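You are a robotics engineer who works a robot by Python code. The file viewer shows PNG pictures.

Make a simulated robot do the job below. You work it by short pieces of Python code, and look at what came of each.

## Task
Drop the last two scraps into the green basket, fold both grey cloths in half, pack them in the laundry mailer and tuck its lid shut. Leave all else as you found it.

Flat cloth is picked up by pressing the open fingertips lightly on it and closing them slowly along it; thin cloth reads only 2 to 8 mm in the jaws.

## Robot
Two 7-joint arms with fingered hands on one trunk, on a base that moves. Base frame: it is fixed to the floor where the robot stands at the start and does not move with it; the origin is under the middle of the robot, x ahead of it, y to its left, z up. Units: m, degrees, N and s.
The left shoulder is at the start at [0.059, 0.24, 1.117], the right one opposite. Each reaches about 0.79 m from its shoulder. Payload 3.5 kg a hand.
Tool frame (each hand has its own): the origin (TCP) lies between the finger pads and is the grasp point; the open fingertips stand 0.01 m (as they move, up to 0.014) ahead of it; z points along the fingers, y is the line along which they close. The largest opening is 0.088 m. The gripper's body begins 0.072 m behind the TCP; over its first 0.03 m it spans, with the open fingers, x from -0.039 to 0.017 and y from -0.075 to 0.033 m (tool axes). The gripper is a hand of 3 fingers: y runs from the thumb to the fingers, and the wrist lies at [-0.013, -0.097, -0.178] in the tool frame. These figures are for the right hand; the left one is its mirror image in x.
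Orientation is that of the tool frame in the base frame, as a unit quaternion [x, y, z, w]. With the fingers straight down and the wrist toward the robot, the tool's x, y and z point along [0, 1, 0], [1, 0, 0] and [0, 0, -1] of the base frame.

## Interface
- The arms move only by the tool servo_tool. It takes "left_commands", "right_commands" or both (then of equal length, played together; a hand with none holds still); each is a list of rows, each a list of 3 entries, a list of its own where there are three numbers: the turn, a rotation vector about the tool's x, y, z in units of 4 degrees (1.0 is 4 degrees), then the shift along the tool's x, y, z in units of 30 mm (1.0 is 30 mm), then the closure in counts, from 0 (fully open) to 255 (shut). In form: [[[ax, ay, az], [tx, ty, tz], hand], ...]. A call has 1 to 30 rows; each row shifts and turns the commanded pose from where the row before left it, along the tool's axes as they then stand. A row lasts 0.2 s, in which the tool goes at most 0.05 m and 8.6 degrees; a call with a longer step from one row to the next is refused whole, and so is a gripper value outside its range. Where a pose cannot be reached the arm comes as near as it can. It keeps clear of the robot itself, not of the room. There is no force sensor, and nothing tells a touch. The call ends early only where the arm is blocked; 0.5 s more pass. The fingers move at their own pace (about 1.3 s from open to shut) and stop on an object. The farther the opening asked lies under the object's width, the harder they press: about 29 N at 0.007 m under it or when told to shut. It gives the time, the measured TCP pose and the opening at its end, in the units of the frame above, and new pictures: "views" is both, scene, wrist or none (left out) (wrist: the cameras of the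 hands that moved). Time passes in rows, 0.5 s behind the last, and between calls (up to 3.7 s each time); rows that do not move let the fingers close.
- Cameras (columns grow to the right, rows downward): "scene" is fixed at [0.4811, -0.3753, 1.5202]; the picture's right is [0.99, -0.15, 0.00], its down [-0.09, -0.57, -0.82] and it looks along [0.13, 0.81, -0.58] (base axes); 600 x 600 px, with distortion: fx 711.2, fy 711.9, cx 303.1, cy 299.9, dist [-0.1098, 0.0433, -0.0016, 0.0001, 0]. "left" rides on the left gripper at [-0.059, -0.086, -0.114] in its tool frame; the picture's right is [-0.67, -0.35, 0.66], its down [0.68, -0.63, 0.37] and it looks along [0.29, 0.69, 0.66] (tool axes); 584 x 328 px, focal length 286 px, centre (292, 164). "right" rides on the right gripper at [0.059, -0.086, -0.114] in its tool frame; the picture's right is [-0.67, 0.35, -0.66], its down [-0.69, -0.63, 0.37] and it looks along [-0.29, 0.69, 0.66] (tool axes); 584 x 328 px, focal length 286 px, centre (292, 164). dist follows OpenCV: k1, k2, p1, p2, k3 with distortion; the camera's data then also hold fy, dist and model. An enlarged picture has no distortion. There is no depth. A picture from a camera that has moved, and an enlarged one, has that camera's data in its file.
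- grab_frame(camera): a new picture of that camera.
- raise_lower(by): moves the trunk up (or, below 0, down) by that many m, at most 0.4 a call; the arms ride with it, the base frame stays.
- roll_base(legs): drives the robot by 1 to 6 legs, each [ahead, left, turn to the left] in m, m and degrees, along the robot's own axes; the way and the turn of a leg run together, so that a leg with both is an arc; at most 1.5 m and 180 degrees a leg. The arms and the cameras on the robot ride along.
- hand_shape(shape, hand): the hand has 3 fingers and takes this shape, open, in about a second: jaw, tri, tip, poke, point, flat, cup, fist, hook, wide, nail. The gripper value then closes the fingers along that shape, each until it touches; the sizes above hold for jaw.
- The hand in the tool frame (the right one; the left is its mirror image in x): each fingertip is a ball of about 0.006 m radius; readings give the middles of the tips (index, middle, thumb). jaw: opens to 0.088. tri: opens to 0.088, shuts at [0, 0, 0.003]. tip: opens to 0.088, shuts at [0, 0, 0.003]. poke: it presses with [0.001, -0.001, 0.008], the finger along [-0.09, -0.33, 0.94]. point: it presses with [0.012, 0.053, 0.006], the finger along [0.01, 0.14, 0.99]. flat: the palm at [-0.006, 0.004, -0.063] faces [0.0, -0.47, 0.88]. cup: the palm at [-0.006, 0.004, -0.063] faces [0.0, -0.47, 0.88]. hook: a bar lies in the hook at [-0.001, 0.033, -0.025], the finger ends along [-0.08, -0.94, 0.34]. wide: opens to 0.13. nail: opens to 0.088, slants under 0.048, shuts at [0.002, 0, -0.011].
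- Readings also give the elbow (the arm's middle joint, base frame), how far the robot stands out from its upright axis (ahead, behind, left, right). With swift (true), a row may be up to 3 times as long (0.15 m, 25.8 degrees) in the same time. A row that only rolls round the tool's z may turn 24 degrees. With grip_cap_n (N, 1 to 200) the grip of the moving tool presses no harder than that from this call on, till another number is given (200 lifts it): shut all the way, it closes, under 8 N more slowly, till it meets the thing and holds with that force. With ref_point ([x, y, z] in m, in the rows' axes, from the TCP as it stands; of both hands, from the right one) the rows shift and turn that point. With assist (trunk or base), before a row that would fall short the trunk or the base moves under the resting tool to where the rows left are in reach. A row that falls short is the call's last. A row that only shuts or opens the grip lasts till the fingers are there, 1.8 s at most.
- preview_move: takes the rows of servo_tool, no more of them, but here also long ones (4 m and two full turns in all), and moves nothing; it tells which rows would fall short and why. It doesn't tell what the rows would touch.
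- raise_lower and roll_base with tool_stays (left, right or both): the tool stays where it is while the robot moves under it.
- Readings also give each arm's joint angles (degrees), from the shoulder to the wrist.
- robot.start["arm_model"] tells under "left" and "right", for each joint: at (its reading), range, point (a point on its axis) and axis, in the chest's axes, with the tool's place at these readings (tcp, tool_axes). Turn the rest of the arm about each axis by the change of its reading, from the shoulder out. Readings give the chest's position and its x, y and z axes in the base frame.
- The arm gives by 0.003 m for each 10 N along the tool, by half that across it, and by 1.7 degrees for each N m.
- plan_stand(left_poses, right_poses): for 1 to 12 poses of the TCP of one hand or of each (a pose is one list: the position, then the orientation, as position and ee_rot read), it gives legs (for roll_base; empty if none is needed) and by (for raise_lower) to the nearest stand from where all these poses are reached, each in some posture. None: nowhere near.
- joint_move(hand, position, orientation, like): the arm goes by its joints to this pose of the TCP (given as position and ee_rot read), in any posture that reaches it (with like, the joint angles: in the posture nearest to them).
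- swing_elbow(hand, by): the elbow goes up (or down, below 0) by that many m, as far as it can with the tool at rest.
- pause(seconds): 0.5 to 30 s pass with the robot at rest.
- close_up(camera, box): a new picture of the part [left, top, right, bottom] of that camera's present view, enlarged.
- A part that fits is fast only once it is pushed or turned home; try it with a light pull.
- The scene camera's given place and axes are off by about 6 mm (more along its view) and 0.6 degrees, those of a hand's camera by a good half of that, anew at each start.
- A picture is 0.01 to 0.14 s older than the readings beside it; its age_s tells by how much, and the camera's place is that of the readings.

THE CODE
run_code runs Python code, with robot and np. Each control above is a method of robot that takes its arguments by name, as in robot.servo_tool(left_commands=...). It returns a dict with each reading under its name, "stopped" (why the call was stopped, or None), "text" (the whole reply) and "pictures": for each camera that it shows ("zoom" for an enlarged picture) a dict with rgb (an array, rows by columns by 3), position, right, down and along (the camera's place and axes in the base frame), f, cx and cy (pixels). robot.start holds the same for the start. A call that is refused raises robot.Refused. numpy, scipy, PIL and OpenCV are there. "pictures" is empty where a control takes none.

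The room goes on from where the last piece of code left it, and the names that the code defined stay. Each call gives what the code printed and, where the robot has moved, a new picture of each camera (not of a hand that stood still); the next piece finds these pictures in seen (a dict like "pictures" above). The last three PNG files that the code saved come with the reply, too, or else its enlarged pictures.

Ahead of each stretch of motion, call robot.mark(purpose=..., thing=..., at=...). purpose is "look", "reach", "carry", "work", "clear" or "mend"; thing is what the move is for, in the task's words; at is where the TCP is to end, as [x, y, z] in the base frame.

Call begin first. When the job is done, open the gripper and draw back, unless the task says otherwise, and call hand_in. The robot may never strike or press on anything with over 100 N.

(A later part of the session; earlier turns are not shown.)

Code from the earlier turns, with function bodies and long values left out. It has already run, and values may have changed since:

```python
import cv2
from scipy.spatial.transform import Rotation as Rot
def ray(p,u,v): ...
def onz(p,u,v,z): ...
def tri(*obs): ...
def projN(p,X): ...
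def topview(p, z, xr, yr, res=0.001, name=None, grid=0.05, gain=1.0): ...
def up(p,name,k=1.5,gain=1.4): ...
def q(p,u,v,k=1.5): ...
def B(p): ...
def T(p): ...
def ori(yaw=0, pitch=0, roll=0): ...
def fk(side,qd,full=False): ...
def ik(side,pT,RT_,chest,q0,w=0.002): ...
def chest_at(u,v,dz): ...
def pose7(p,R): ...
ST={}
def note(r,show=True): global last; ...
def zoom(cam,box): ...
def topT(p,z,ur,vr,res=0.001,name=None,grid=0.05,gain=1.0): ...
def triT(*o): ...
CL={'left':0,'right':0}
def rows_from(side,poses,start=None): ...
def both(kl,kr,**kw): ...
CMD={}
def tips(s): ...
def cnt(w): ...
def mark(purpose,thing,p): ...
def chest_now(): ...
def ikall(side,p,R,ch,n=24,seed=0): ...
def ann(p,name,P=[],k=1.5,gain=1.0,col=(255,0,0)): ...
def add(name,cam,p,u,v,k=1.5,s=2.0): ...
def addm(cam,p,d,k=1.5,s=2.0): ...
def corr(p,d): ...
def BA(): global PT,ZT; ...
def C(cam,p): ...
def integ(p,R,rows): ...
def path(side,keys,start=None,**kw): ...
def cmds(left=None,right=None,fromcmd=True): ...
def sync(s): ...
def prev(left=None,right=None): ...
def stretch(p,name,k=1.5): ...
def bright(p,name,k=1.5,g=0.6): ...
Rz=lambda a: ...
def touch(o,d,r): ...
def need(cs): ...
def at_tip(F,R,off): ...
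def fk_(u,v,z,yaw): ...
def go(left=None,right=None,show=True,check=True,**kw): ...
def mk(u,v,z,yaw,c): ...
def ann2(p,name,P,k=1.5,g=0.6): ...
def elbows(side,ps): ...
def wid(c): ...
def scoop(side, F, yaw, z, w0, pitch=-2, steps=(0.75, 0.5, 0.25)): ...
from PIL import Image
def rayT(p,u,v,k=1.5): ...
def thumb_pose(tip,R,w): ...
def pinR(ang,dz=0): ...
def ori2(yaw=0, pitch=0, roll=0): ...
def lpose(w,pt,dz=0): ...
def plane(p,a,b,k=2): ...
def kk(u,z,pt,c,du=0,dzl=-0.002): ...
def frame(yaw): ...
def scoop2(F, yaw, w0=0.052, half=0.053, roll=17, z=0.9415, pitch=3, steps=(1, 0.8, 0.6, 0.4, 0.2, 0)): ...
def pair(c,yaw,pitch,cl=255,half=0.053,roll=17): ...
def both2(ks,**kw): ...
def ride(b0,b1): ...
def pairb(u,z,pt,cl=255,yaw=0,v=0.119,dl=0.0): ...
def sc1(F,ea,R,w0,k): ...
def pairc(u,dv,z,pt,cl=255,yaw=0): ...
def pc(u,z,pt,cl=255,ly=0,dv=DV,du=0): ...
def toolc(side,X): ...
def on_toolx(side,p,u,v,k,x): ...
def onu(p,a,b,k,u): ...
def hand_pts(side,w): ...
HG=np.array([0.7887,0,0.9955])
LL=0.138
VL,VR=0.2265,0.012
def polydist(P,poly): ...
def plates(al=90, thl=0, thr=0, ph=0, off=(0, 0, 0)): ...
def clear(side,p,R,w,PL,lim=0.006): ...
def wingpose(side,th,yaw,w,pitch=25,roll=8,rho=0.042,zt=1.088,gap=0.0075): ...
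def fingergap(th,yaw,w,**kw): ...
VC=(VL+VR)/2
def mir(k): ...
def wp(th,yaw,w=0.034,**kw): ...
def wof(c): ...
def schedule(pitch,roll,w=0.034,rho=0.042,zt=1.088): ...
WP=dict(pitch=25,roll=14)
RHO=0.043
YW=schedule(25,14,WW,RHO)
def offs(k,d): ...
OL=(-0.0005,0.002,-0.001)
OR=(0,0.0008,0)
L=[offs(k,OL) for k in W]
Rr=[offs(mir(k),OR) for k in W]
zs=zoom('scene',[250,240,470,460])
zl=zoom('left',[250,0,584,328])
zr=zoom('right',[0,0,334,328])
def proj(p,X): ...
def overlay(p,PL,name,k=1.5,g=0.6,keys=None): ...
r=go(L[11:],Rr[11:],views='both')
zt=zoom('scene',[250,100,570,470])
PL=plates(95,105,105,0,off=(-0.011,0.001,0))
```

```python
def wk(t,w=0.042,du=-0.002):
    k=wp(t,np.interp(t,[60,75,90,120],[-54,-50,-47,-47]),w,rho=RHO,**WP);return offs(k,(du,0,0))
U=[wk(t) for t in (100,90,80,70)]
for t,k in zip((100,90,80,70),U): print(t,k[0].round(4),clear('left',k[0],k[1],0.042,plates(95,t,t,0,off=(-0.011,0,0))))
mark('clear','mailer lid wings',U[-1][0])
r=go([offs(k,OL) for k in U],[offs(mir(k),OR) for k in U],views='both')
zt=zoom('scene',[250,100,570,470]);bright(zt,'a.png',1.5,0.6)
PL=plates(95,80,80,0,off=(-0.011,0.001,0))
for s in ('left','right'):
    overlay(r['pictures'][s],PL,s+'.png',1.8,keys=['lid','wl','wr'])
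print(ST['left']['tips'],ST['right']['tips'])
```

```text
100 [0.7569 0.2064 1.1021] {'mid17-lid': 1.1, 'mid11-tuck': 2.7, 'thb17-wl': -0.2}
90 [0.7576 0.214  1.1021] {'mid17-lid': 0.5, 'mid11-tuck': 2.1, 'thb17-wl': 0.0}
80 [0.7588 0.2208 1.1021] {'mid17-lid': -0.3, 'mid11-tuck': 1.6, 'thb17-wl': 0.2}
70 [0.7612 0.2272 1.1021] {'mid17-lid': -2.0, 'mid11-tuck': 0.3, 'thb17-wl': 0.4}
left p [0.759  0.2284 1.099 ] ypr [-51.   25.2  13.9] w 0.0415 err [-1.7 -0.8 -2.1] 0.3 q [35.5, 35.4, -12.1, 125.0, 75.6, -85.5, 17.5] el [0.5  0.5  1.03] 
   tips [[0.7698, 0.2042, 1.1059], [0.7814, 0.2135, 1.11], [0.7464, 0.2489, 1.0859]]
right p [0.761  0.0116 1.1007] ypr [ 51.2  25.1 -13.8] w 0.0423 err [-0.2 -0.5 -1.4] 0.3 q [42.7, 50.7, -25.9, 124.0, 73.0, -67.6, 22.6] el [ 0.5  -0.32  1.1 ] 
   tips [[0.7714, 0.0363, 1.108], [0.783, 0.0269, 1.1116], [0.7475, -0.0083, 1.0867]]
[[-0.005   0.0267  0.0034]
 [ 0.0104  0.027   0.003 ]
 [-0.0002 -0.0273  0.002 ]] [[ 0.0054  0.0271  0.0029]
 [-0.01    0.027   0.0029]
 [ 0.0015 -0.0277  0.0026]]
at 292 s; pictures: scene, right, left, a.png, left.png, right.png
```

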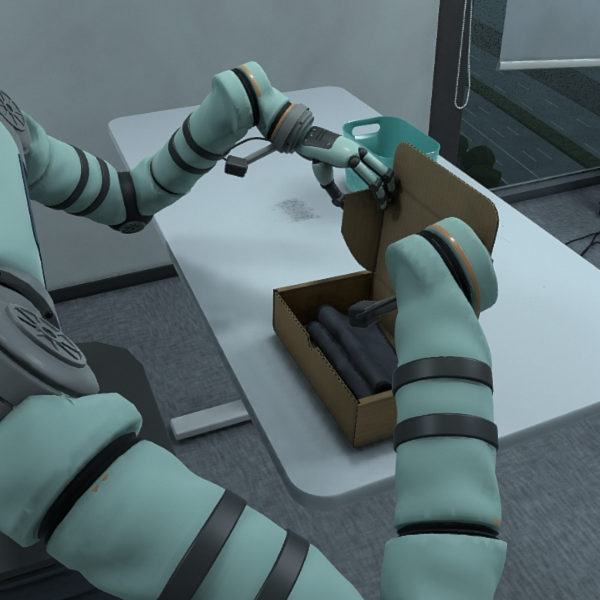

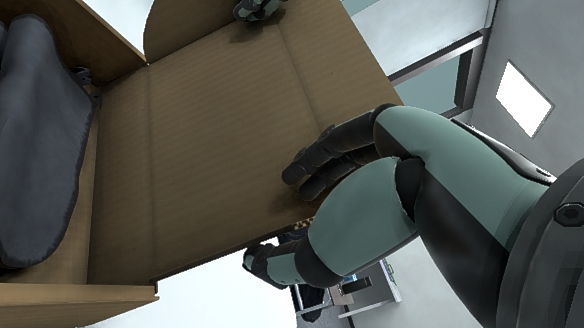

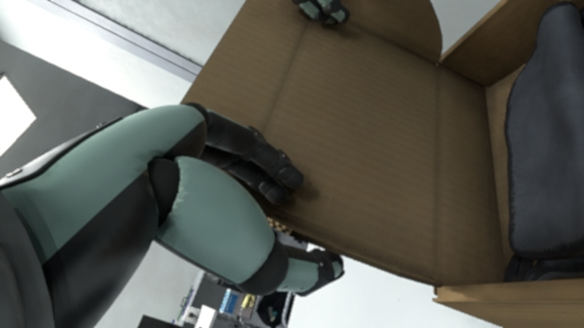

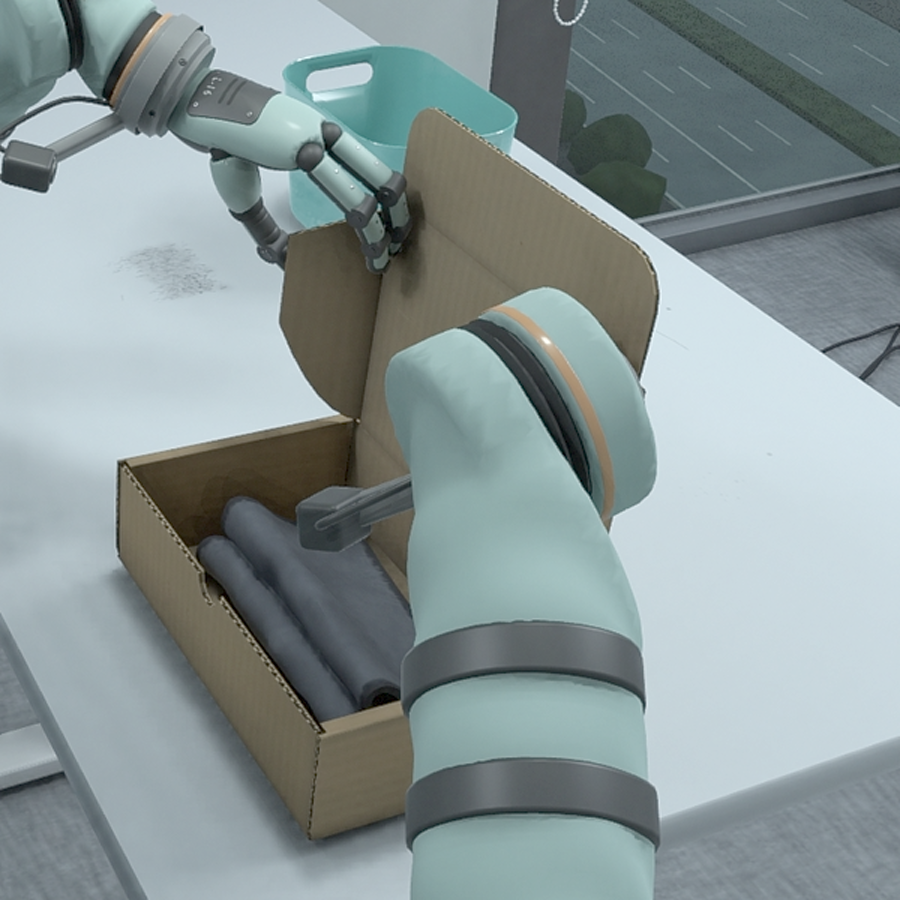

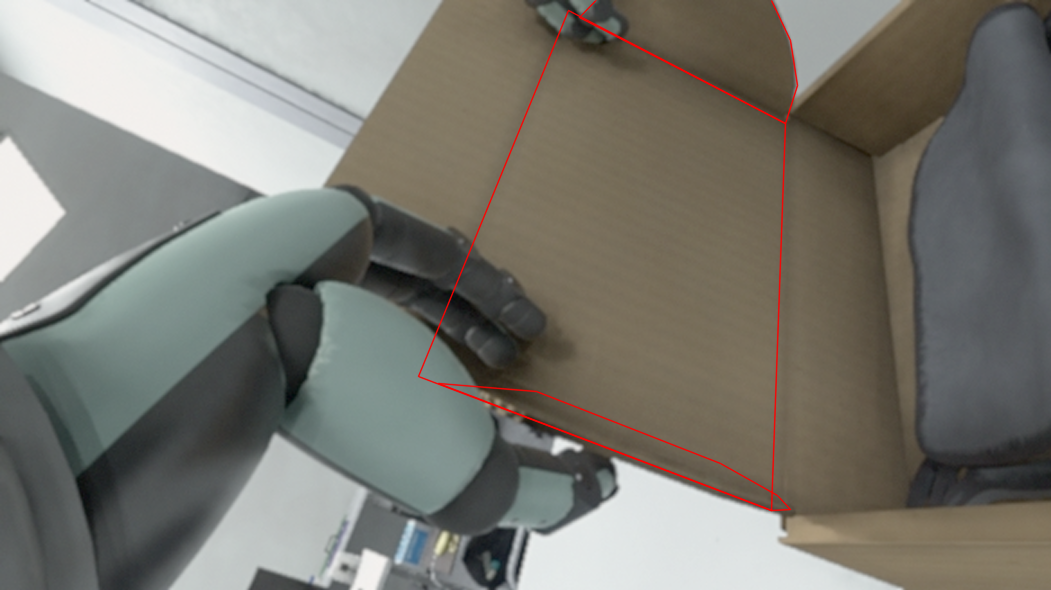

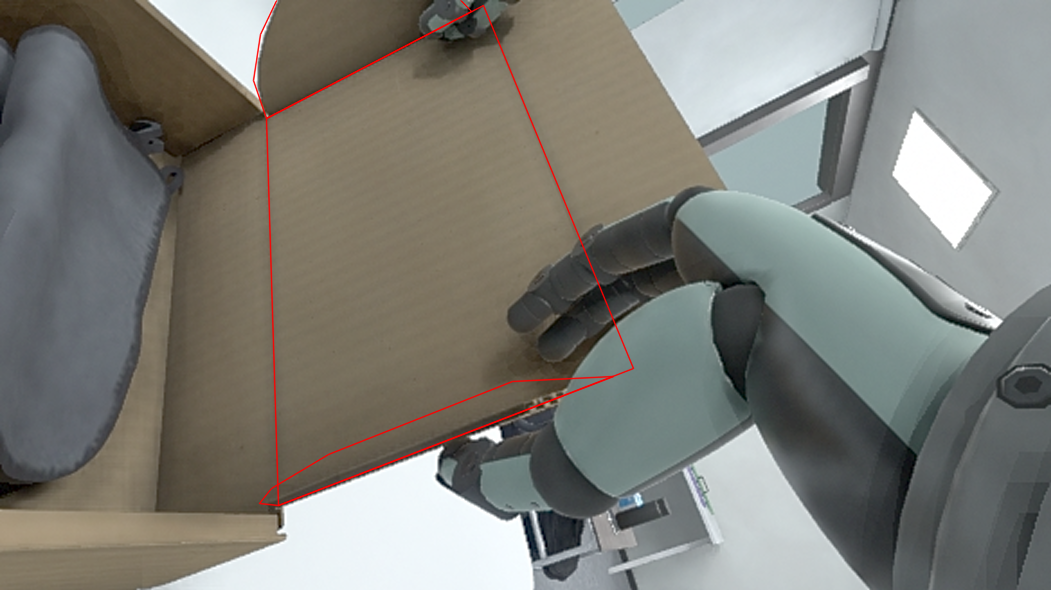

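```python
zl=zoom('left',[250,190,390,300]);bright(zl,'left.png',1.5,0.6)
zr=zoom('right',[200,190,340,300]);bright(zr,'right.png',1.5,0.6)
zs=zoom('scene',[250,240,470,460]);bright(zs,'a.png',1.5,0.5)
```

```text
at 292 s; pictures: left.png, right.png, a.png
```

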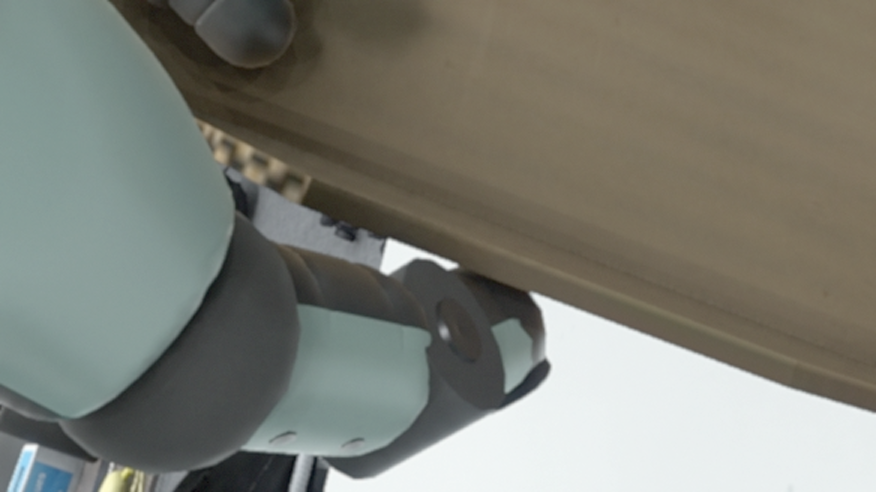

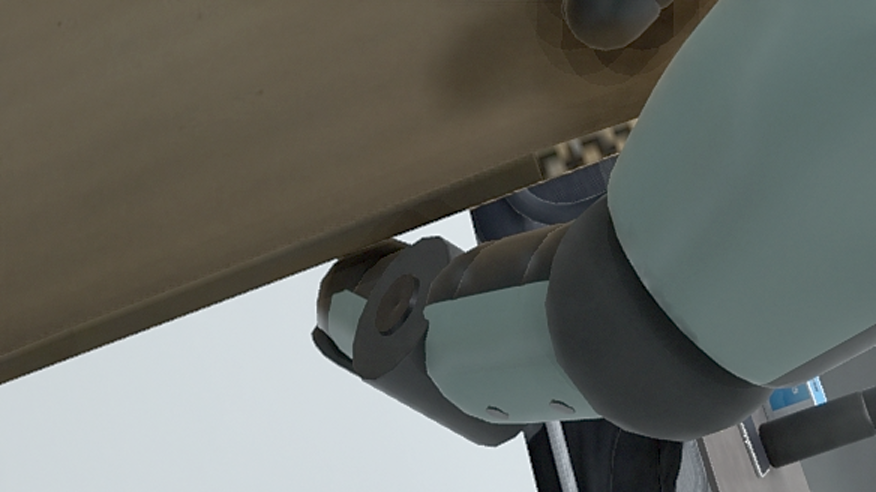

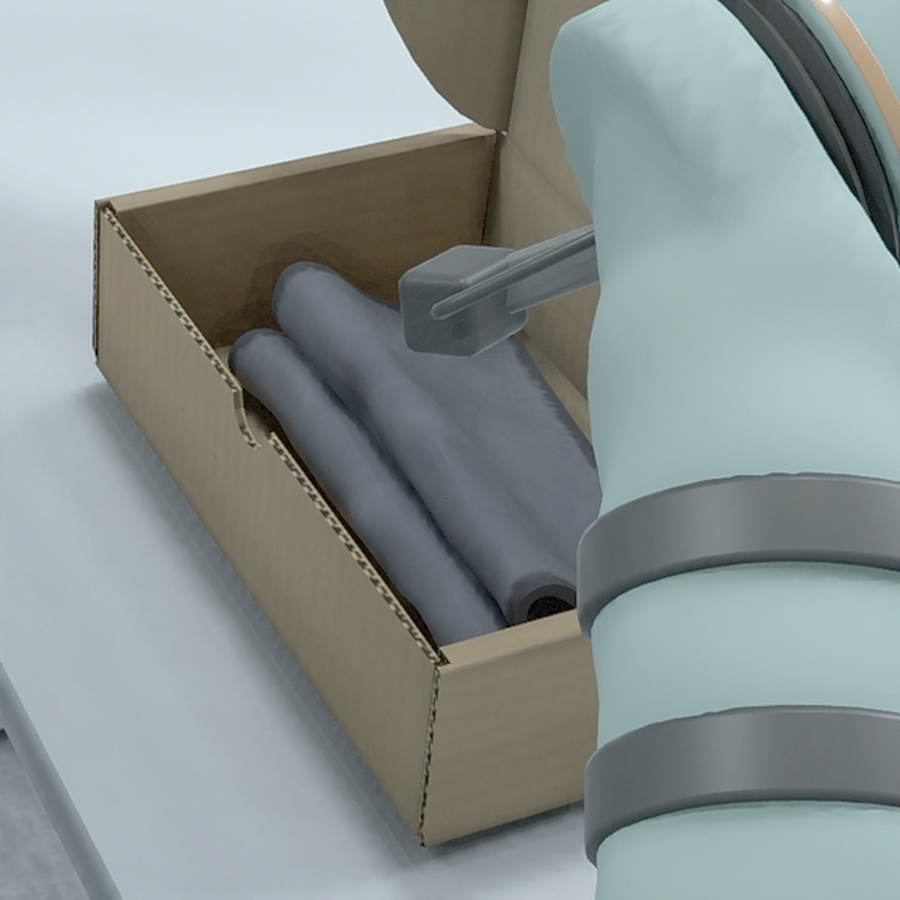

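```python
def wk2(t,du,w=0.042,rho=0.041,dy=0):
    k=wp(t,np.interp(t,list(YW),list(YW.values()))+dy,w,rho=rho,**WP);return offs(k,(du,0,0))
S=[(63,-0.006,4),(55,-0.010,3),(46,-0.012,2),(40,-0.012,2)]
U=[wk2(t,du,dy=dy) for t,du,dy in S]
for (t,du,dy),k in zip(S,U): print(t,k[0].round(4),clear('left',k[0],k[1],0.042,plates(90,t,t,0,off=(du,0,0))),clear('left',k[0],k[1],0.042,plates(90,70,70,0,off=(du,0,0))))
```

```text
63 [0.7604 0.23   1.1021] {'idx11-lid': 4.8, 'mid11-lid': -5.9, 'mid10-tuck': -4.5, 'thb17-wl': 0.0} {'idx11-lid': 4.8, 'mid11-lid': -5.9, 'mid10-tuck': -4.5, 'thb17-wl': 4.9}
55 [0.7577 0.2332 1.1021] {'mid11-lid': -4.5, 'mid17-wl': 5.7, 'mid10-tuck': -3.2, 'thb17-wl': -0.0} {'mid11-lid': -4.5, 'mid17-wl': 5.7, 'mid10-tuck': -3.2}
46 [0.7575 0.2365 1.1021] {'mid17-lid': -3.4, 'mid17-wl': 5.0, 'mid10-tuck': -1.7, 'thb17-wl': -0.0} {'mid17-lid': -3.4, 'mid17-wl': 5.0, 'mid10-tuck': -1.7}
40 [0.759  0.2385 1.1021] {'mid17-lid': -2.9, 'mid17-wl': 4.5, 'mid10-tuck': -0.9, 'thb17-wl': -0.0} {'mid17-lid': -2.9, 'mid17-wl': 4.5, 'mid10-tuck': -0.9}
at 292 s; pictures: none, as the robot has not moved
```

```python
def midclear(k,w,PL):
    c=clear('left',k[0],k[1],w,{'lid':PL['lid']},lim=0.1);return min(v for n,v in c.items() if n[:3] in('mid','idx'))
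def wk3(t,du,w=0.040,rho=0.041,al=90,want=1.5,**kw):
    PL=plates(al,t,t,0,off=(du,0,0));best=None
    P=dict(WP);P.update(kw)
    for y in np.arange(-40,-125,-0.5):
        k=offs(wp(t,y,w,rho=rho,**P),(du,0,0))
        if midclear(k,w,PL)>=want: return k,y
S=[(64,-0.005),(57,-0.009),(50,-0.012),(44,-0.012)]
U=[]
for t,du in S:
    k,y=wk3(t,du,w=0.042);U.append(k);print(t,y,k[0].round(4),clear('left',k[0],k[1],0.042,plates(90,t,t,0,off=(du,0,0))),clear('left',k[0],k[1],0.042,plates(90,70,70,0,off=(du,0,0))))
mark('clear','mailer lid wings',U[-1][0])
r=go([offs(k,OL) for k in U],[offs(mir(k),OR) for k in U],views='both')
zt=zoom('scene',[250,100,570,470]);PL=plates(90,55,55,0,off=(-0.012,0.001,0));overlay(zt,PL,'a.png',keys=['lid','wl','wr','tuck','front'])
for s in ('left','right'):
    overlay(r['pictures'][s],PL,s+'.png',1.8,keys=['lid','wl','wr'])
```

```text
64 -64.5 [0.7573 0.2279 1.1021] {'mid17-lid': 1.8, 'mid11-tuck': 3.1, 'thb17-wl': 0.0} {'mid17-lid': 1.8, 'mid11-tuck': 3.1, 'thb17-wl': 4.2}
57 -68.5 [0.755  0.2314 1.1021] {'mid17-lid': 1.6, 'mid11-tuck': 3.3, 'thb17-wl': 0.0} {'mid17-lid': 1.6, 'mid11-tuck': 3.3}
50 -73.0 [0.7538 0.2345 1.1021] {'mid17-lid': 1.5, 'mid10-tuck': 3.4, 'thb17-wl': 0.0} {'mid17-lid': 1.5, 'mid10-tuck': 3.4}
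44 -77.5 [0.7554 0.2369 1.1021] {'mid17-lid': 1.8, 'mid10-tuck': 3.9, 'thb17-wl': 0.0} {'mid17-lid': 1.8, 'mid10-tuck': 3.9}
Traceback (most recent call last):
  File "code168", line 15, in <module>
    r=go([offs(k,OL) for k in U],[offs(mir(k),OR) for k in U],views='both')
  File "code60", line 7, in go
    r=robot.servo_tool(**a,**kw);note(r,False);bad=False
Refused: row 1 steps farther than a row can; nothing moved
at 292 s; pictures: scene
```

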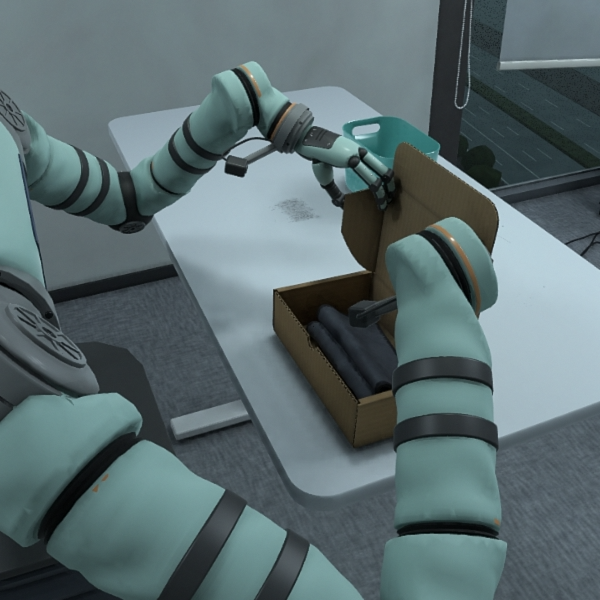

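```python
a=both([offs(k,OL) for k in U],[offs(mir(k),OR) for k in U],v=0.01,w=6)
print(len(a['left']))
r=go(**a,views='both')
zt=zoom('scene',[250,100,570,470]);PL=plates(90,55,55,0,off=(-0.012,0.001,0));overlay(zt,PL,'a.png',keys=['lid','wl','wr','tuck','front'])
for s in ('left','right'):
    overlay(r['pictures'][s],PL,s+'.png',1.8,keys=['lid','wl','wr'])
```

```text
6
left p [0.7553 0.2381 1.1013] ypr [-77.3  25.   14.1] w 0.0413 err [ 0.4 -0.8  0.2] 0.2 q [38.3, 39.5, -8.7, 110.9, 110.3, -85.9, -15.1] el [0.5  0.52 1.05] 
   tips [[0.7542, 0.2116, 1.1081], [0.7687, 0.2147, 1.1123], [0.7551, 0.2625, 1.088]]
right p [0.7554 0.0017 1.1009] ypr [ 77.5  25.1 -14.2] w 0.0421 err [ 0.  -0.7 -1.2] 0.2 q [44.2, 53.3, -23.8, 110.0, 113.8, -65.8, -23.0] el [ 0.5  -0.33  1.11] 
   tips [[0.7537, 0.0285, 1.1082], [0.7691, 0.0262, 1.1112], [0.755, -0.0229, 1.0873]]
at 294 s; pictures: scene, right, left, a.png, left.png, right.png
```

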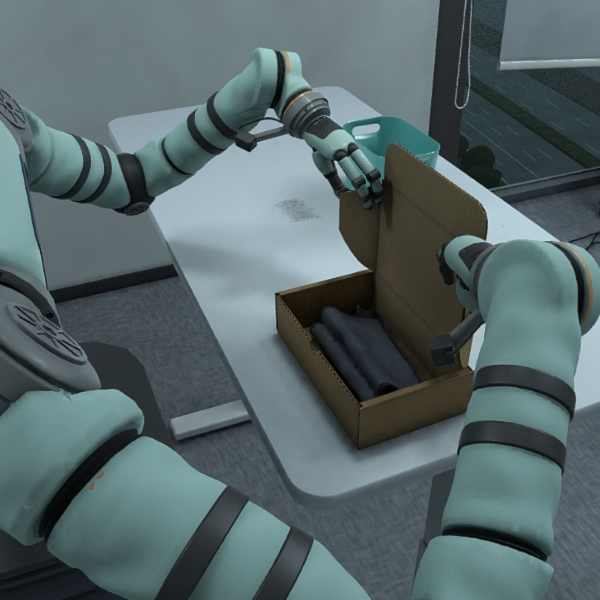

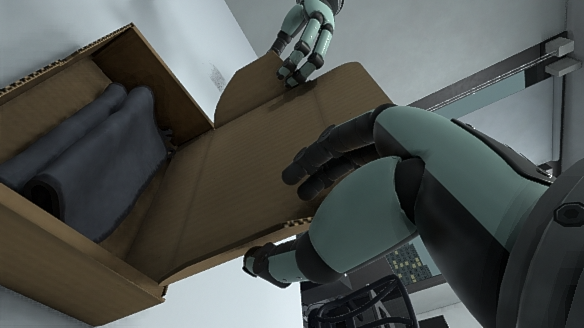

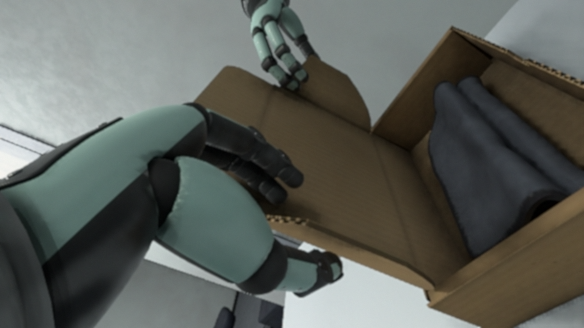

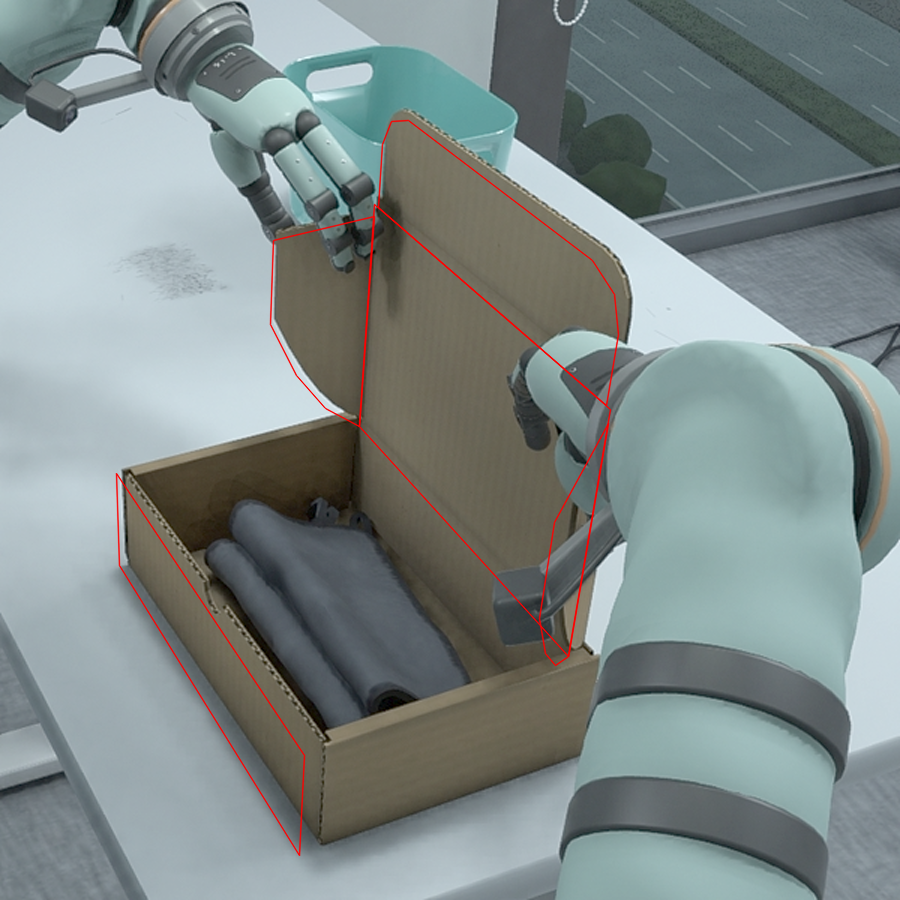

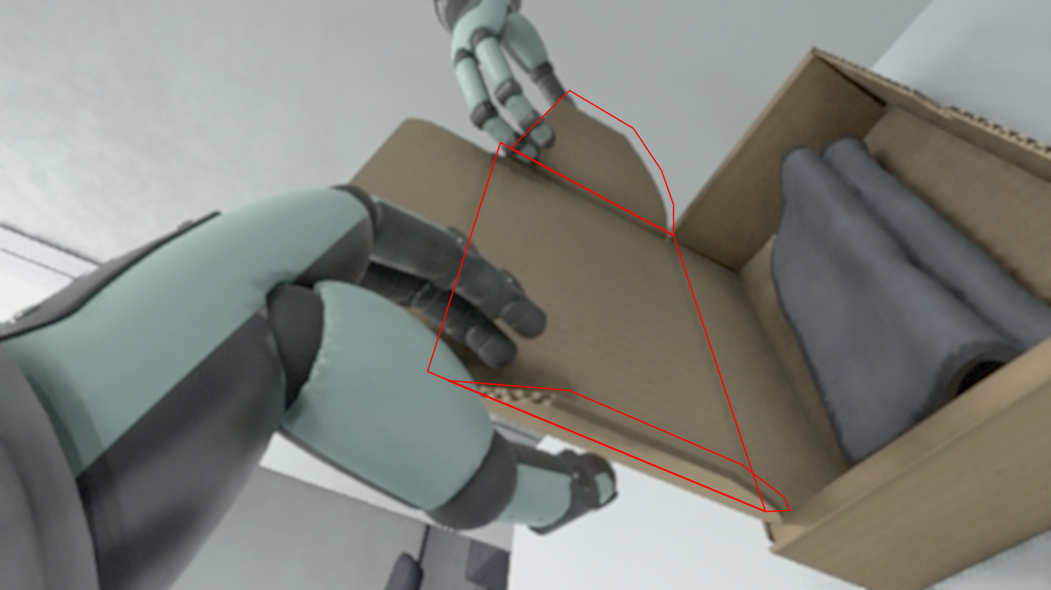

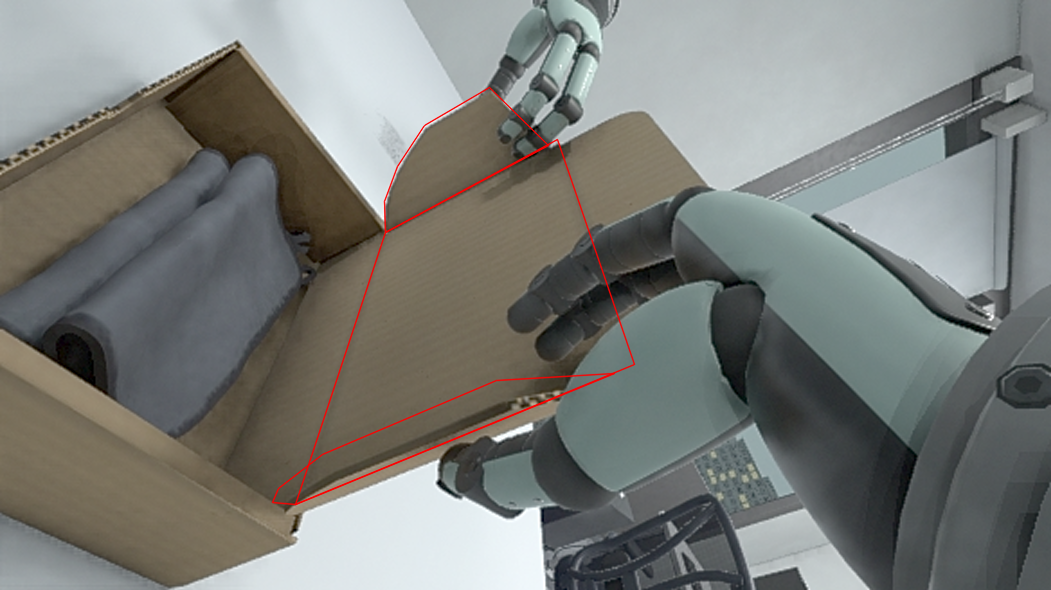

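```python
pl,pr=r['pictures']['left'],r['pictures']['right']
zl=zoom('left',[250,190,390,300]);bright(zl,'left.png',1.5,0.6)
zr=zoom('right',[200,190,340,300]);bright(zr,'right.png',1.5,0.6)
zs=zoom('scene',[320,150,420,290]);bright(zs,'a.png',1.5,0.5)
```

```text
at 294 s; pictures: left.png, right.png, a.png
```

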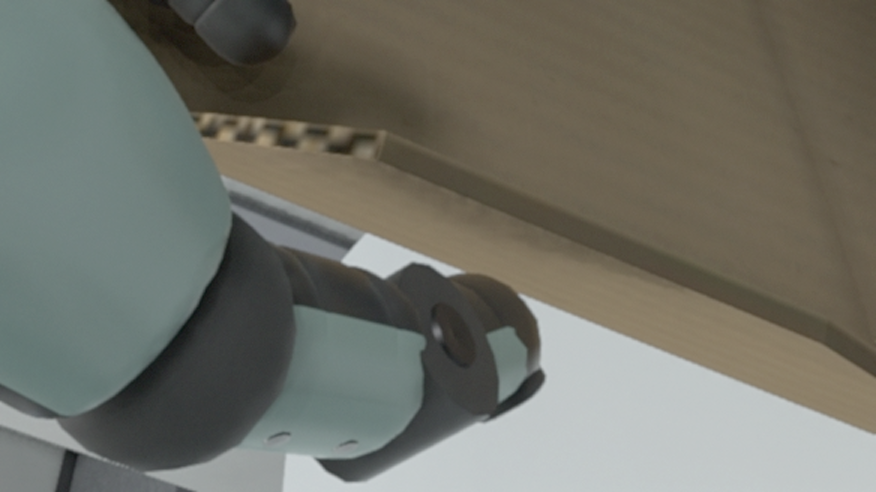

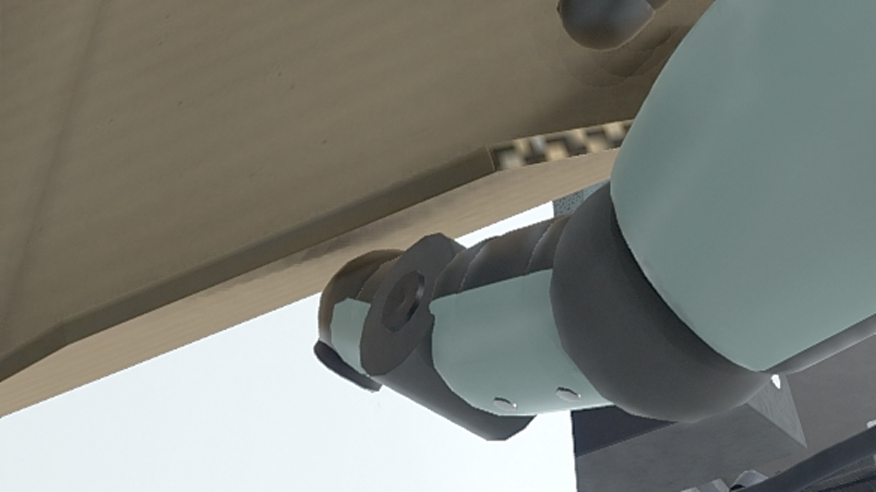

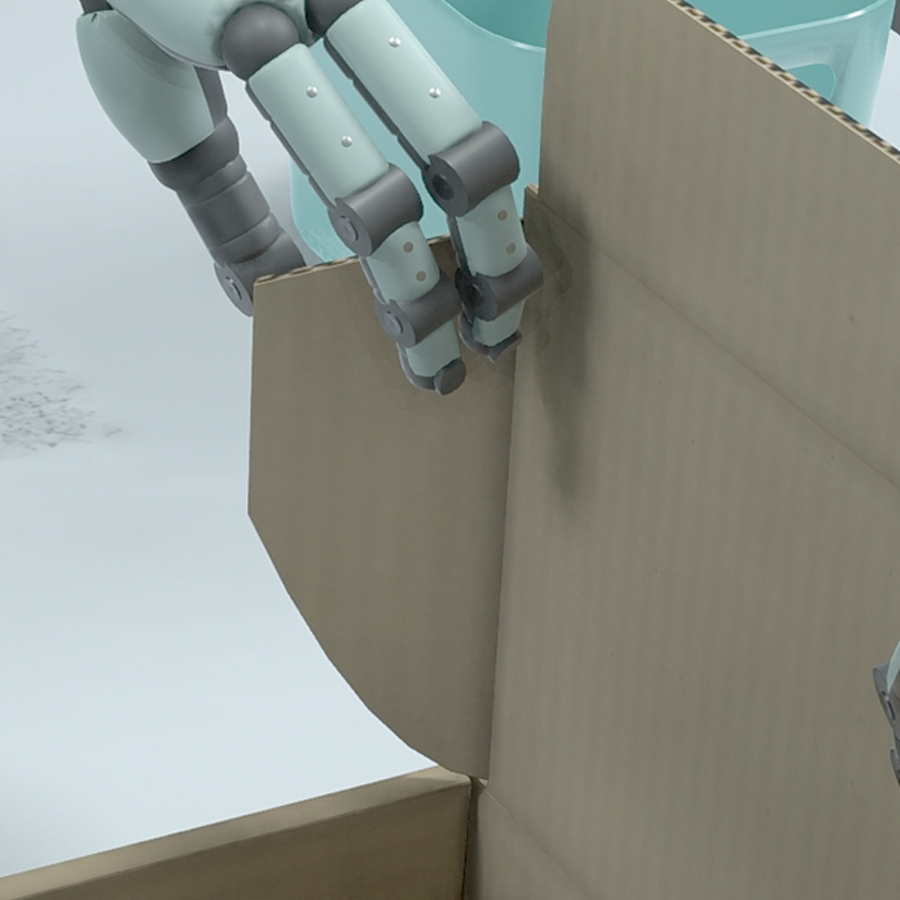

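```python
from scipy.optimize import least_squares
BC=np.array([0.717,VC,0])
def boxplates(x):
    du,dv,yw,al,thl,thr,ph=x
    P=plates(al,thl,thr,ph);Rz=Rot.from_euler('z',yw,degrees=True).as_matrix()
    return {k:(Rz@(o-BC)+BC+[du,dv,0],Rz@e1,Rz@e2,poly) for k,(o,e1,e2,poly) in P.items()}
def bpt(P,nm,a,b): o,e1,e2,_=P[nm];return o+e1*a+e2*b
def fitbox(obs,x0,free,prior=None):
    x0=np.array(x0,float);sc=np.array([.001,.001,1,1,1,1,1.])
    def res(y):
        x=x0.copy();x[free]=y*sc[free];P=boxplates(x);e=[]
        for p,u,v,k,nm,a,b in obs:
            X=bpt(P,nm,a,b);D=B(X)-np.array(p['position']);d=D@np.array(p['along'])
            e+=list((proj(p,X)-[(u+.5)/k-.5,(v+.5)/k-.5])*d/p['f']*1000)
        return np.array(e)
    s=least_squares(res,x0[free]/sc[free],loss='soft_l1',f_scale=2);x=x0.copy();x[free]=s.x*sc[free]
    print('x',x.round(4).tolist(),'\nres mm',s.fun.reshape(-1,2).round(1).tolist());return x
obs=[(zl,381,146,1.5,'wl',0.053,0.1115),(zl,826,333,1.5,'wl',0.053,0.06),(zr,492,159,1.5,'wr',0.053,0.1115),(zr,63,330,1.5,'wr',0.053,0.06),
(pl,562,97,1.8,'wr',0.053,0.1115),(pl,622,135,1.8,'wr',0.053,0.06),(pl,668,237,1.8,'lid',VR,0),(pl,812,50,1.8,'front',0.003,0.065),
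(pr,489,88,1.8,'wl',0.053,0.1115),(pr,428,128,1.8,'wl',0.053,0.06),(pr,386,232,1.8,'lid',VL,0),(pr,238,42,1.8,'front',0.24,0.065),
(zs,255,281,1.5,'wl',0.053,0.1115),(zs,248,513,1.5,'wl',0.053,0.06),(zs,527,187,1.5,'lid',VL,LL),(zs,487,780,1.5,'lid',VL,0),
(zt,124,470,1.5,'front',0.24,0.065),(zt,326,742,1.5,'front',0.003,0.065),(zt,322,843,1.5,'front',0.003,0)]
X=fitbox(obs,[-0.007,0,0,90,55,55,0],[0,1,2,3,4,5])
PL=boxplates(X);overlay(zt,PL,'a.png',keys=['lid','wl','wr','tuck','front'])
overlay(pl,PL,'left.png',1.8);overlay(pr,PL,'right.png',1.8)
```

```text
x [-0.0075, 0.0004, 1.0654, 89.9567, 52.1386, 53.215, 0.0] 
res mm [[2.0, 0.9], [0.5, 0.5], [0.9, -0.5], [1.6, -0.0], [0.7, 2.4], [3.2, 1.5], [-0.7, 4.0], [0.9, 1.3], [1.5, 2.1], [-0.4, -0.0], [0.6, 1.5], [1.3, -0.8], [0.0, 3.2], [-0.0, 1.9], [-0.1, 3.3], [-0.4, 4.3], [-1.7, 1.0], [-2.6, 4.1], [-3.8, 4.7]]
at 294 s; pictures: a.png, left.png, right.png
```

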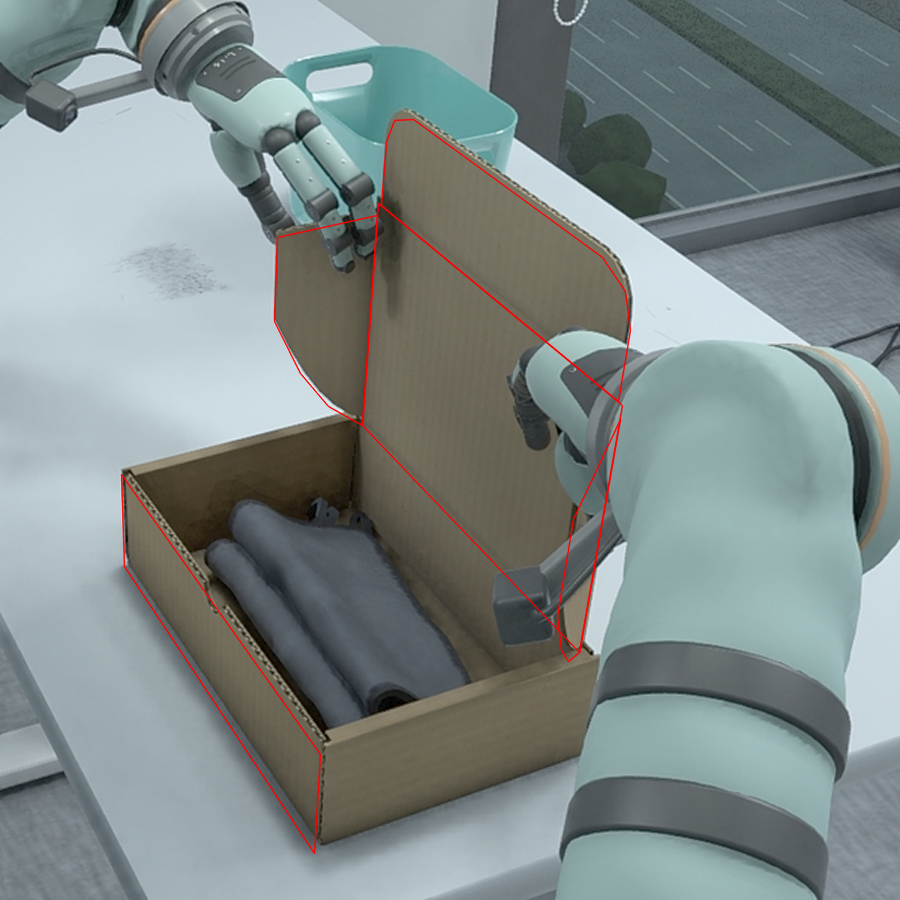

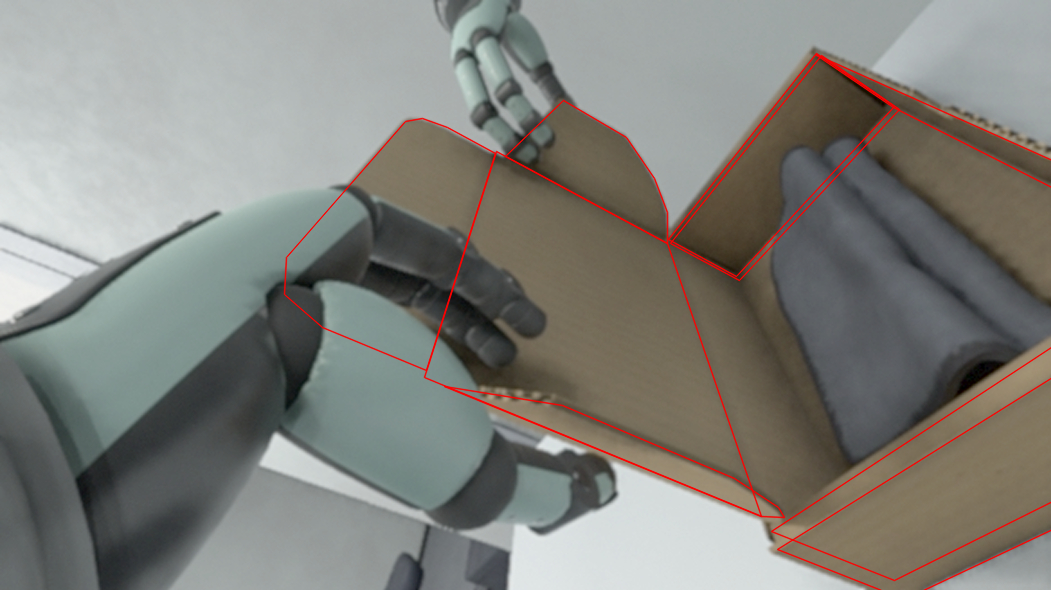

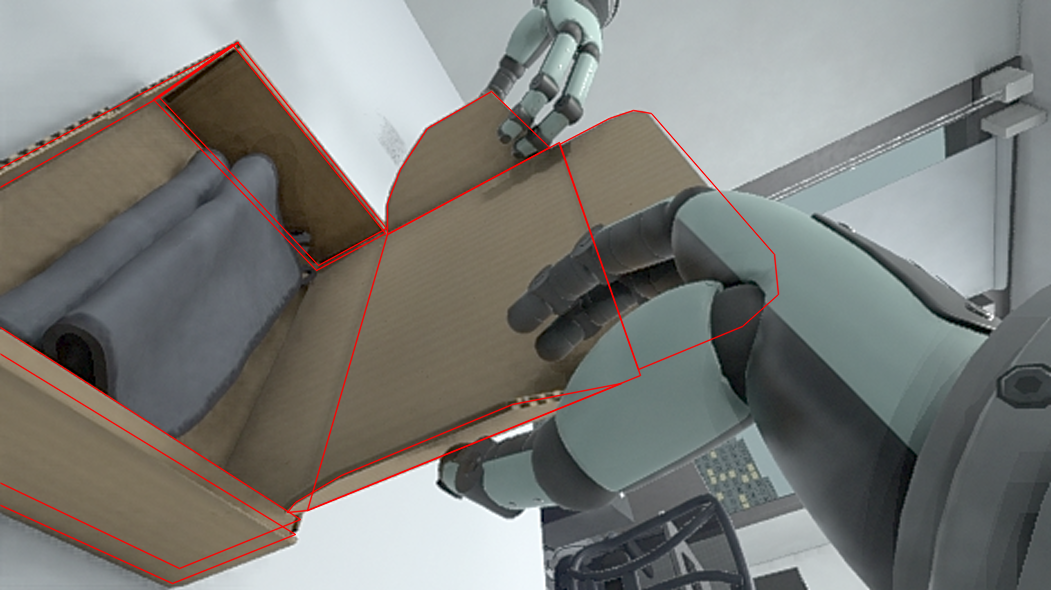

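```python
def tobox(k,x):
    Rz=Rot.from_euler('z',x[2],degrees=True).as_matrix();return (Rz@(k[0]-BC)+BC+[x[0],x[1],0],Rz@k[1],k[2])
TH=[52,62,72,82,92,102,112,120,127,133,138]
K=[]
for t in TH:
    y=np.interp(t,[50,80,110,138],[-77,-70,-68,-74])
    k=wp(t,y,0.042,rho=np.interp(t,[52,138],[0.038,0.0365]),**WP);K.append(k)
    print(t,y,k[0].round(4),clear('left',k[0],k[1],0.042,plates(90,t,t,0),lim=0.008))
L=[offs(tobox(k,X),(0,0.001,0)) for k in K];Rr=[offs(tobox(mir(k),X),(0,0.0007,0.0005)) for k in K]
print(prev(L,Rr))
```

```text
52 -76.53333333333333 [0.7656 0.2315 1.1021] {'mid17-lid': 3.2, 'mid11-tuck': 5.2, 'thb17-wl': 0.0}
62 -74.2 [0.762  0.2267 1.1021] {'mid17-lid': 5.8, 'mid11-tuck': 7.5, 'thb17-wl': 0.0}
72 -71.86666666666666 [0.7594 0.2213 1.1021] {'mid17-lid': 7.5, 'thb17-wl': -0.0}
82 -69.86666666666666 [0.7576 0.2153 1.1021] {'thb17-wl': 0.0}
92 -69.2 [0.7564 0.2089 1.1021] {'thb17-wl': -0.0}
102 -68.53333333333333 [0.7564 0.2024 1.1021] {'thb17-wl': -0.0}
112 -68.42857142857143 [0.7572 0.1959 1.1021] {'thb17-wl': -0.0}
120 -70.14285714285714 [0.7579 0.1907 1.1021] {'thb17-wl': -0.0}
127 -71.64285714285714 [0.7591 0.1864 1.1021] {'mid17-lid': 7.7, 'thb17-wl': 0.0}
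133 -72.92857142857143 [0.7605 0.183  1.1021] {'mid17-lid': 6.8, 'thb17-wl': -0.0}
138 -74.0 [0.762  0.1802 1.1021] {'mid17-lid': 5.8, 'mid11-tuck': 7.5, 'thb17-wl': 0.0}
True
at 294 s; pictures: scene
```

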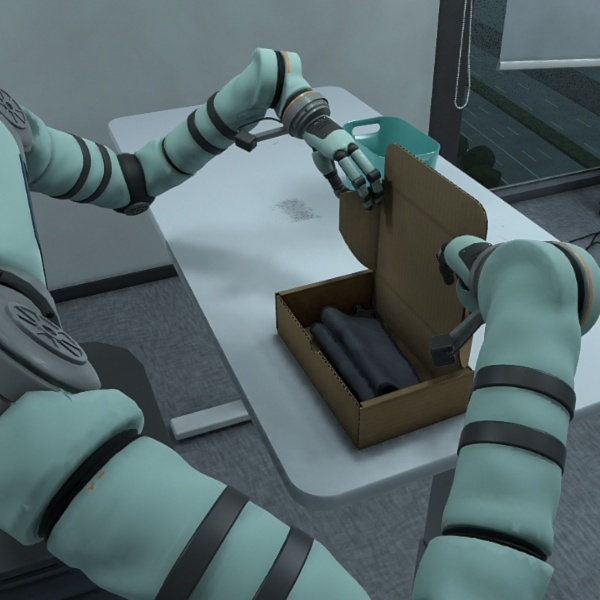

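```python
def fromyz(y,z):
    y=np.array(y,float);y/=np.linalg.norm(y);z=np.array(z,float);z-=y*(z@y);z/=np.linalg.norm(z);return np.c_[np.cross(y,z),y,z]
RS=fromyz((0.048,-0.024,0.02),(0.05,-0.58,-0.81));WS=0.046
def lidpt(al,l,rho,v):
    a=np.radians(al);return HG+np.array([0,v,0])+l*np.array([-np.cos(a),0,np.sin(a)])+rho*np.array([-np.sin(a),0,-np.cos(a)])
def spose(al,th,l=0.10,rho=0.035,R=None,w=None,gap=0.0075):
    R=RS if R is None else R;w=WS if w is None else w;t=np.radians(th)
    tip=lidpt(al,l,rho*np.sin(t)-gap*np.cos(t),VL+rho*np.cos(t)+gap*np.sin(t))
    return tip-R@np.array([0,-0.007-w/2,0.003]),R,cnt(w)
for al,th in ((90,52),(90,70),(90,94),(75,94),(60,94),(45,94),(35,94),(30,94)):
    k=spose(al,th);print(al,th,k[0].round(4),clear('left',k[0],k[1],WS,plates(al,th,th,52),lim=0.008))
CR=HG+np.array([0,0,LL])
def tpose(pitch,ph,w,v=0.155,d=0.010,dz=0):
    R=ori(0,pitch,0);f=np.radians(ph);tip=CR+[0,v,dz]+d*np.array([-np.sin(f),0,np.cos(f)])
    return tip-R@np.array([0,0,0.003]),R,cnt(w) if w>0 else 255
for pitch,ph in ((8,0),(30,15),(60,45),(90,75),(95,80)):
    k=tpose(pitch,ph,0.003);print(pitch,k[0].round(4),clear('left',k[0],k[1],0.003,plates(90,52,52,ph),lim=0.035))
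```

```text
90 52 [0.7907 0.2431 1.1084] {'thb17-wl': 0.0}
90 70 [0.7834 0.2347 1.1084] {'thb17-wl': 0.0}
90 94 [0.7783 0.2207 1.1084] {'idx17-lid': 3.9, 'thb17-wl': 0.0}
75 94 [0.7536 0.2207 1.0958] {'thb17-wl': 0.0}
60 94 [0.733  0.2207 1.0773] {'thb17-wl': 0.0}
45 94 [0.7179 0.2207 1.0541] {'idx17-lid': 6.1, 'mid17-lid': 7.1, 'thb17-wl': 0.0}
35 94 [0.7115 0.2207 1.0367] {'idx17-lid': 2.3, 'mid17-lid': 1.7, 'thb17-wl': 0.0}
30 94 [0.7094 0.2207 1.0277] {'idx17-lid': -0.1, 'mid17-lid': -1.6, 'mid17-wl': 7.2, 'thb17-wl': 0.0}
8 [0.7883 0.155  1.1465] {'idx17-lid': 5.4, 'idx17-tuck': -0.0, 'mid17-lid': 5.8, 'mid17-tuck': -0.1, 'thb17-lid': 4.7, 'thb17-tuck': 0.9, 'pal0-tuck': 20.0, 'pal20-tuck': 20.0}
30 [0.7846 0.155  1.1458] {'idx17-lid': 6.1, 'idx17-tuck': -0.1, 'mid17-lid': 6.5, 'mid17-tuck': -0.3, 'thb17-lid': 3.8, 'thb17-tuck': 0.7, 'pal0-tuck': 20.2, 'pal20-tuck': 20.2}
60 [0.779  0.155  1.1421] {'idx17-lid': 6.1, 'idx17-tuck': -0.1, 'mid17-lid': 6.5, 'mid17-tuck': -0.3, 'thb17-lid': 3.8, 'thb17-tuck': 0.7, 'pal0-tuck': 20.2, 'pal20-tuck': 20.2}
90 [0.776  0.155  1.1361] {'idx17-lid': 6.1, 'idx17-tuck': -0.1, 'mid17-lid': 6.5, 'mid17-tuck': -0.3, 'thb17-lid': 2.2, 'thb17-tuck': 0.7, 'pal0-tuck': 20.2, 'pal20-tuck': 20.2, 'fla4-front': 17.5, 'cam5-front': 22.3}
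95 [0.7759 0.155  1.135 ] {'idx17-lid': 6.1, 'idx17-tuck': -0.1, 'mid17-lid': 6.5, 'mid17-tuck': -0.3, 'thb17-lid': 1.6, 'thb17-tuck': 0.7, 'pal0-tuck': 20.2, 'pal20-tuck': 20.2, 'fla5-front': 0.3, 'fla5-sl': 31.0, 'cam5-front': 13.0}
at 294 s; pictures: none, as the robot has not moved
```

```python
def chk(side,ps,PL,lim=0.006):
    for i,k in enumerate(ps):
        c=clear(side,k[0],k[1],max(wof(k[2]),0),PL,lim)
        if c: print(side,i,k[0].round(3),c)
PLX=boxplates(X)
cl=(CMD['left'][0],CMD['left'][1],CL['left']);cr=(CMD['right'][0],CMD['right'][1],CL['right'])
kl=[(cl[0]+[-0.006,0.012,0.035],ori(-70,24,12),cnt(0.04)),(np.array([0.768,0.252,1.19]),ori(-42,17,7),cnt(0.036)),(np.array([0.776,0.215,1.216]),ori(-17,11,3),cnt(0.032)),
    tobox(tpose(8,0,0.03,v=0.16,d=0.075),X)]
pr_=offs(tobox(mir(spose(90,52)),X),(0,-0.035,0.018))
kr=[(cr[0]+[-0.004,-0.014,0.035],ori(70,24,-12),cnt(0.042)),(np.array([0.772,-0.045,1.152]),Rot.from_matrix(np.array([ori(70,24,-12),pr_[1]])).mean().as_matrix(),cnt(0.046)),pr_]
a=both(kl,kr,v=0.02,w=7);print(len(a['left']))
chk('left',a['left'],PLX,0.008);chk('right',a['right'],PLX,0.008)
dn=path('left',[tobox(tpose(8,0,0.03,v=0.16),X)],start=a['left'][-1],v=0.02)
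rot=[tobox(tpose(p,max(0,p-18),0,v=0.16),X) for p in np.arange(8,87,6.5)]
print(prev(a['left'],a['right']),prev(a['left']+dn+rot[:12]) if len(a['left']+dn)+12<=30 else prev(a['left'][3::4]+[a['left'][-1]]+dn+rot))
```

```text
14
left 0 [0.753 0.243 1.11 ] {'mid17-lid': 6.3, 'mid17-wl': 7.6, 'mid13-tuck': 7.0, 'thb17-wl': 5.9}
left 1 [0.749 0.25  1.128] {'mid14-tuck': 7.9}
left 2 [0.75  0.251 1.145] {'mid11-tuck': 4.8}
left 3 [0.754 0.252 1.159] {'mid15-tuck': 3.0}
left 4 [0.759 0.252 1.172] {'idx11-tuck': 2.7}
left 5 [0.765 0.252 1.183] {'idx16-tuck': 5.3}
right 0 [0.754 0.    1.109] {'thb17-wr': 2.9}
right 1 [ 0.752 -0.004  1.122] {'thb17-wr': 4.4}
right 3 [ 0.752 -0.017  1.141] {'mid11-tuck': 7.8}
True True
at 294 s; pictures: scene
```

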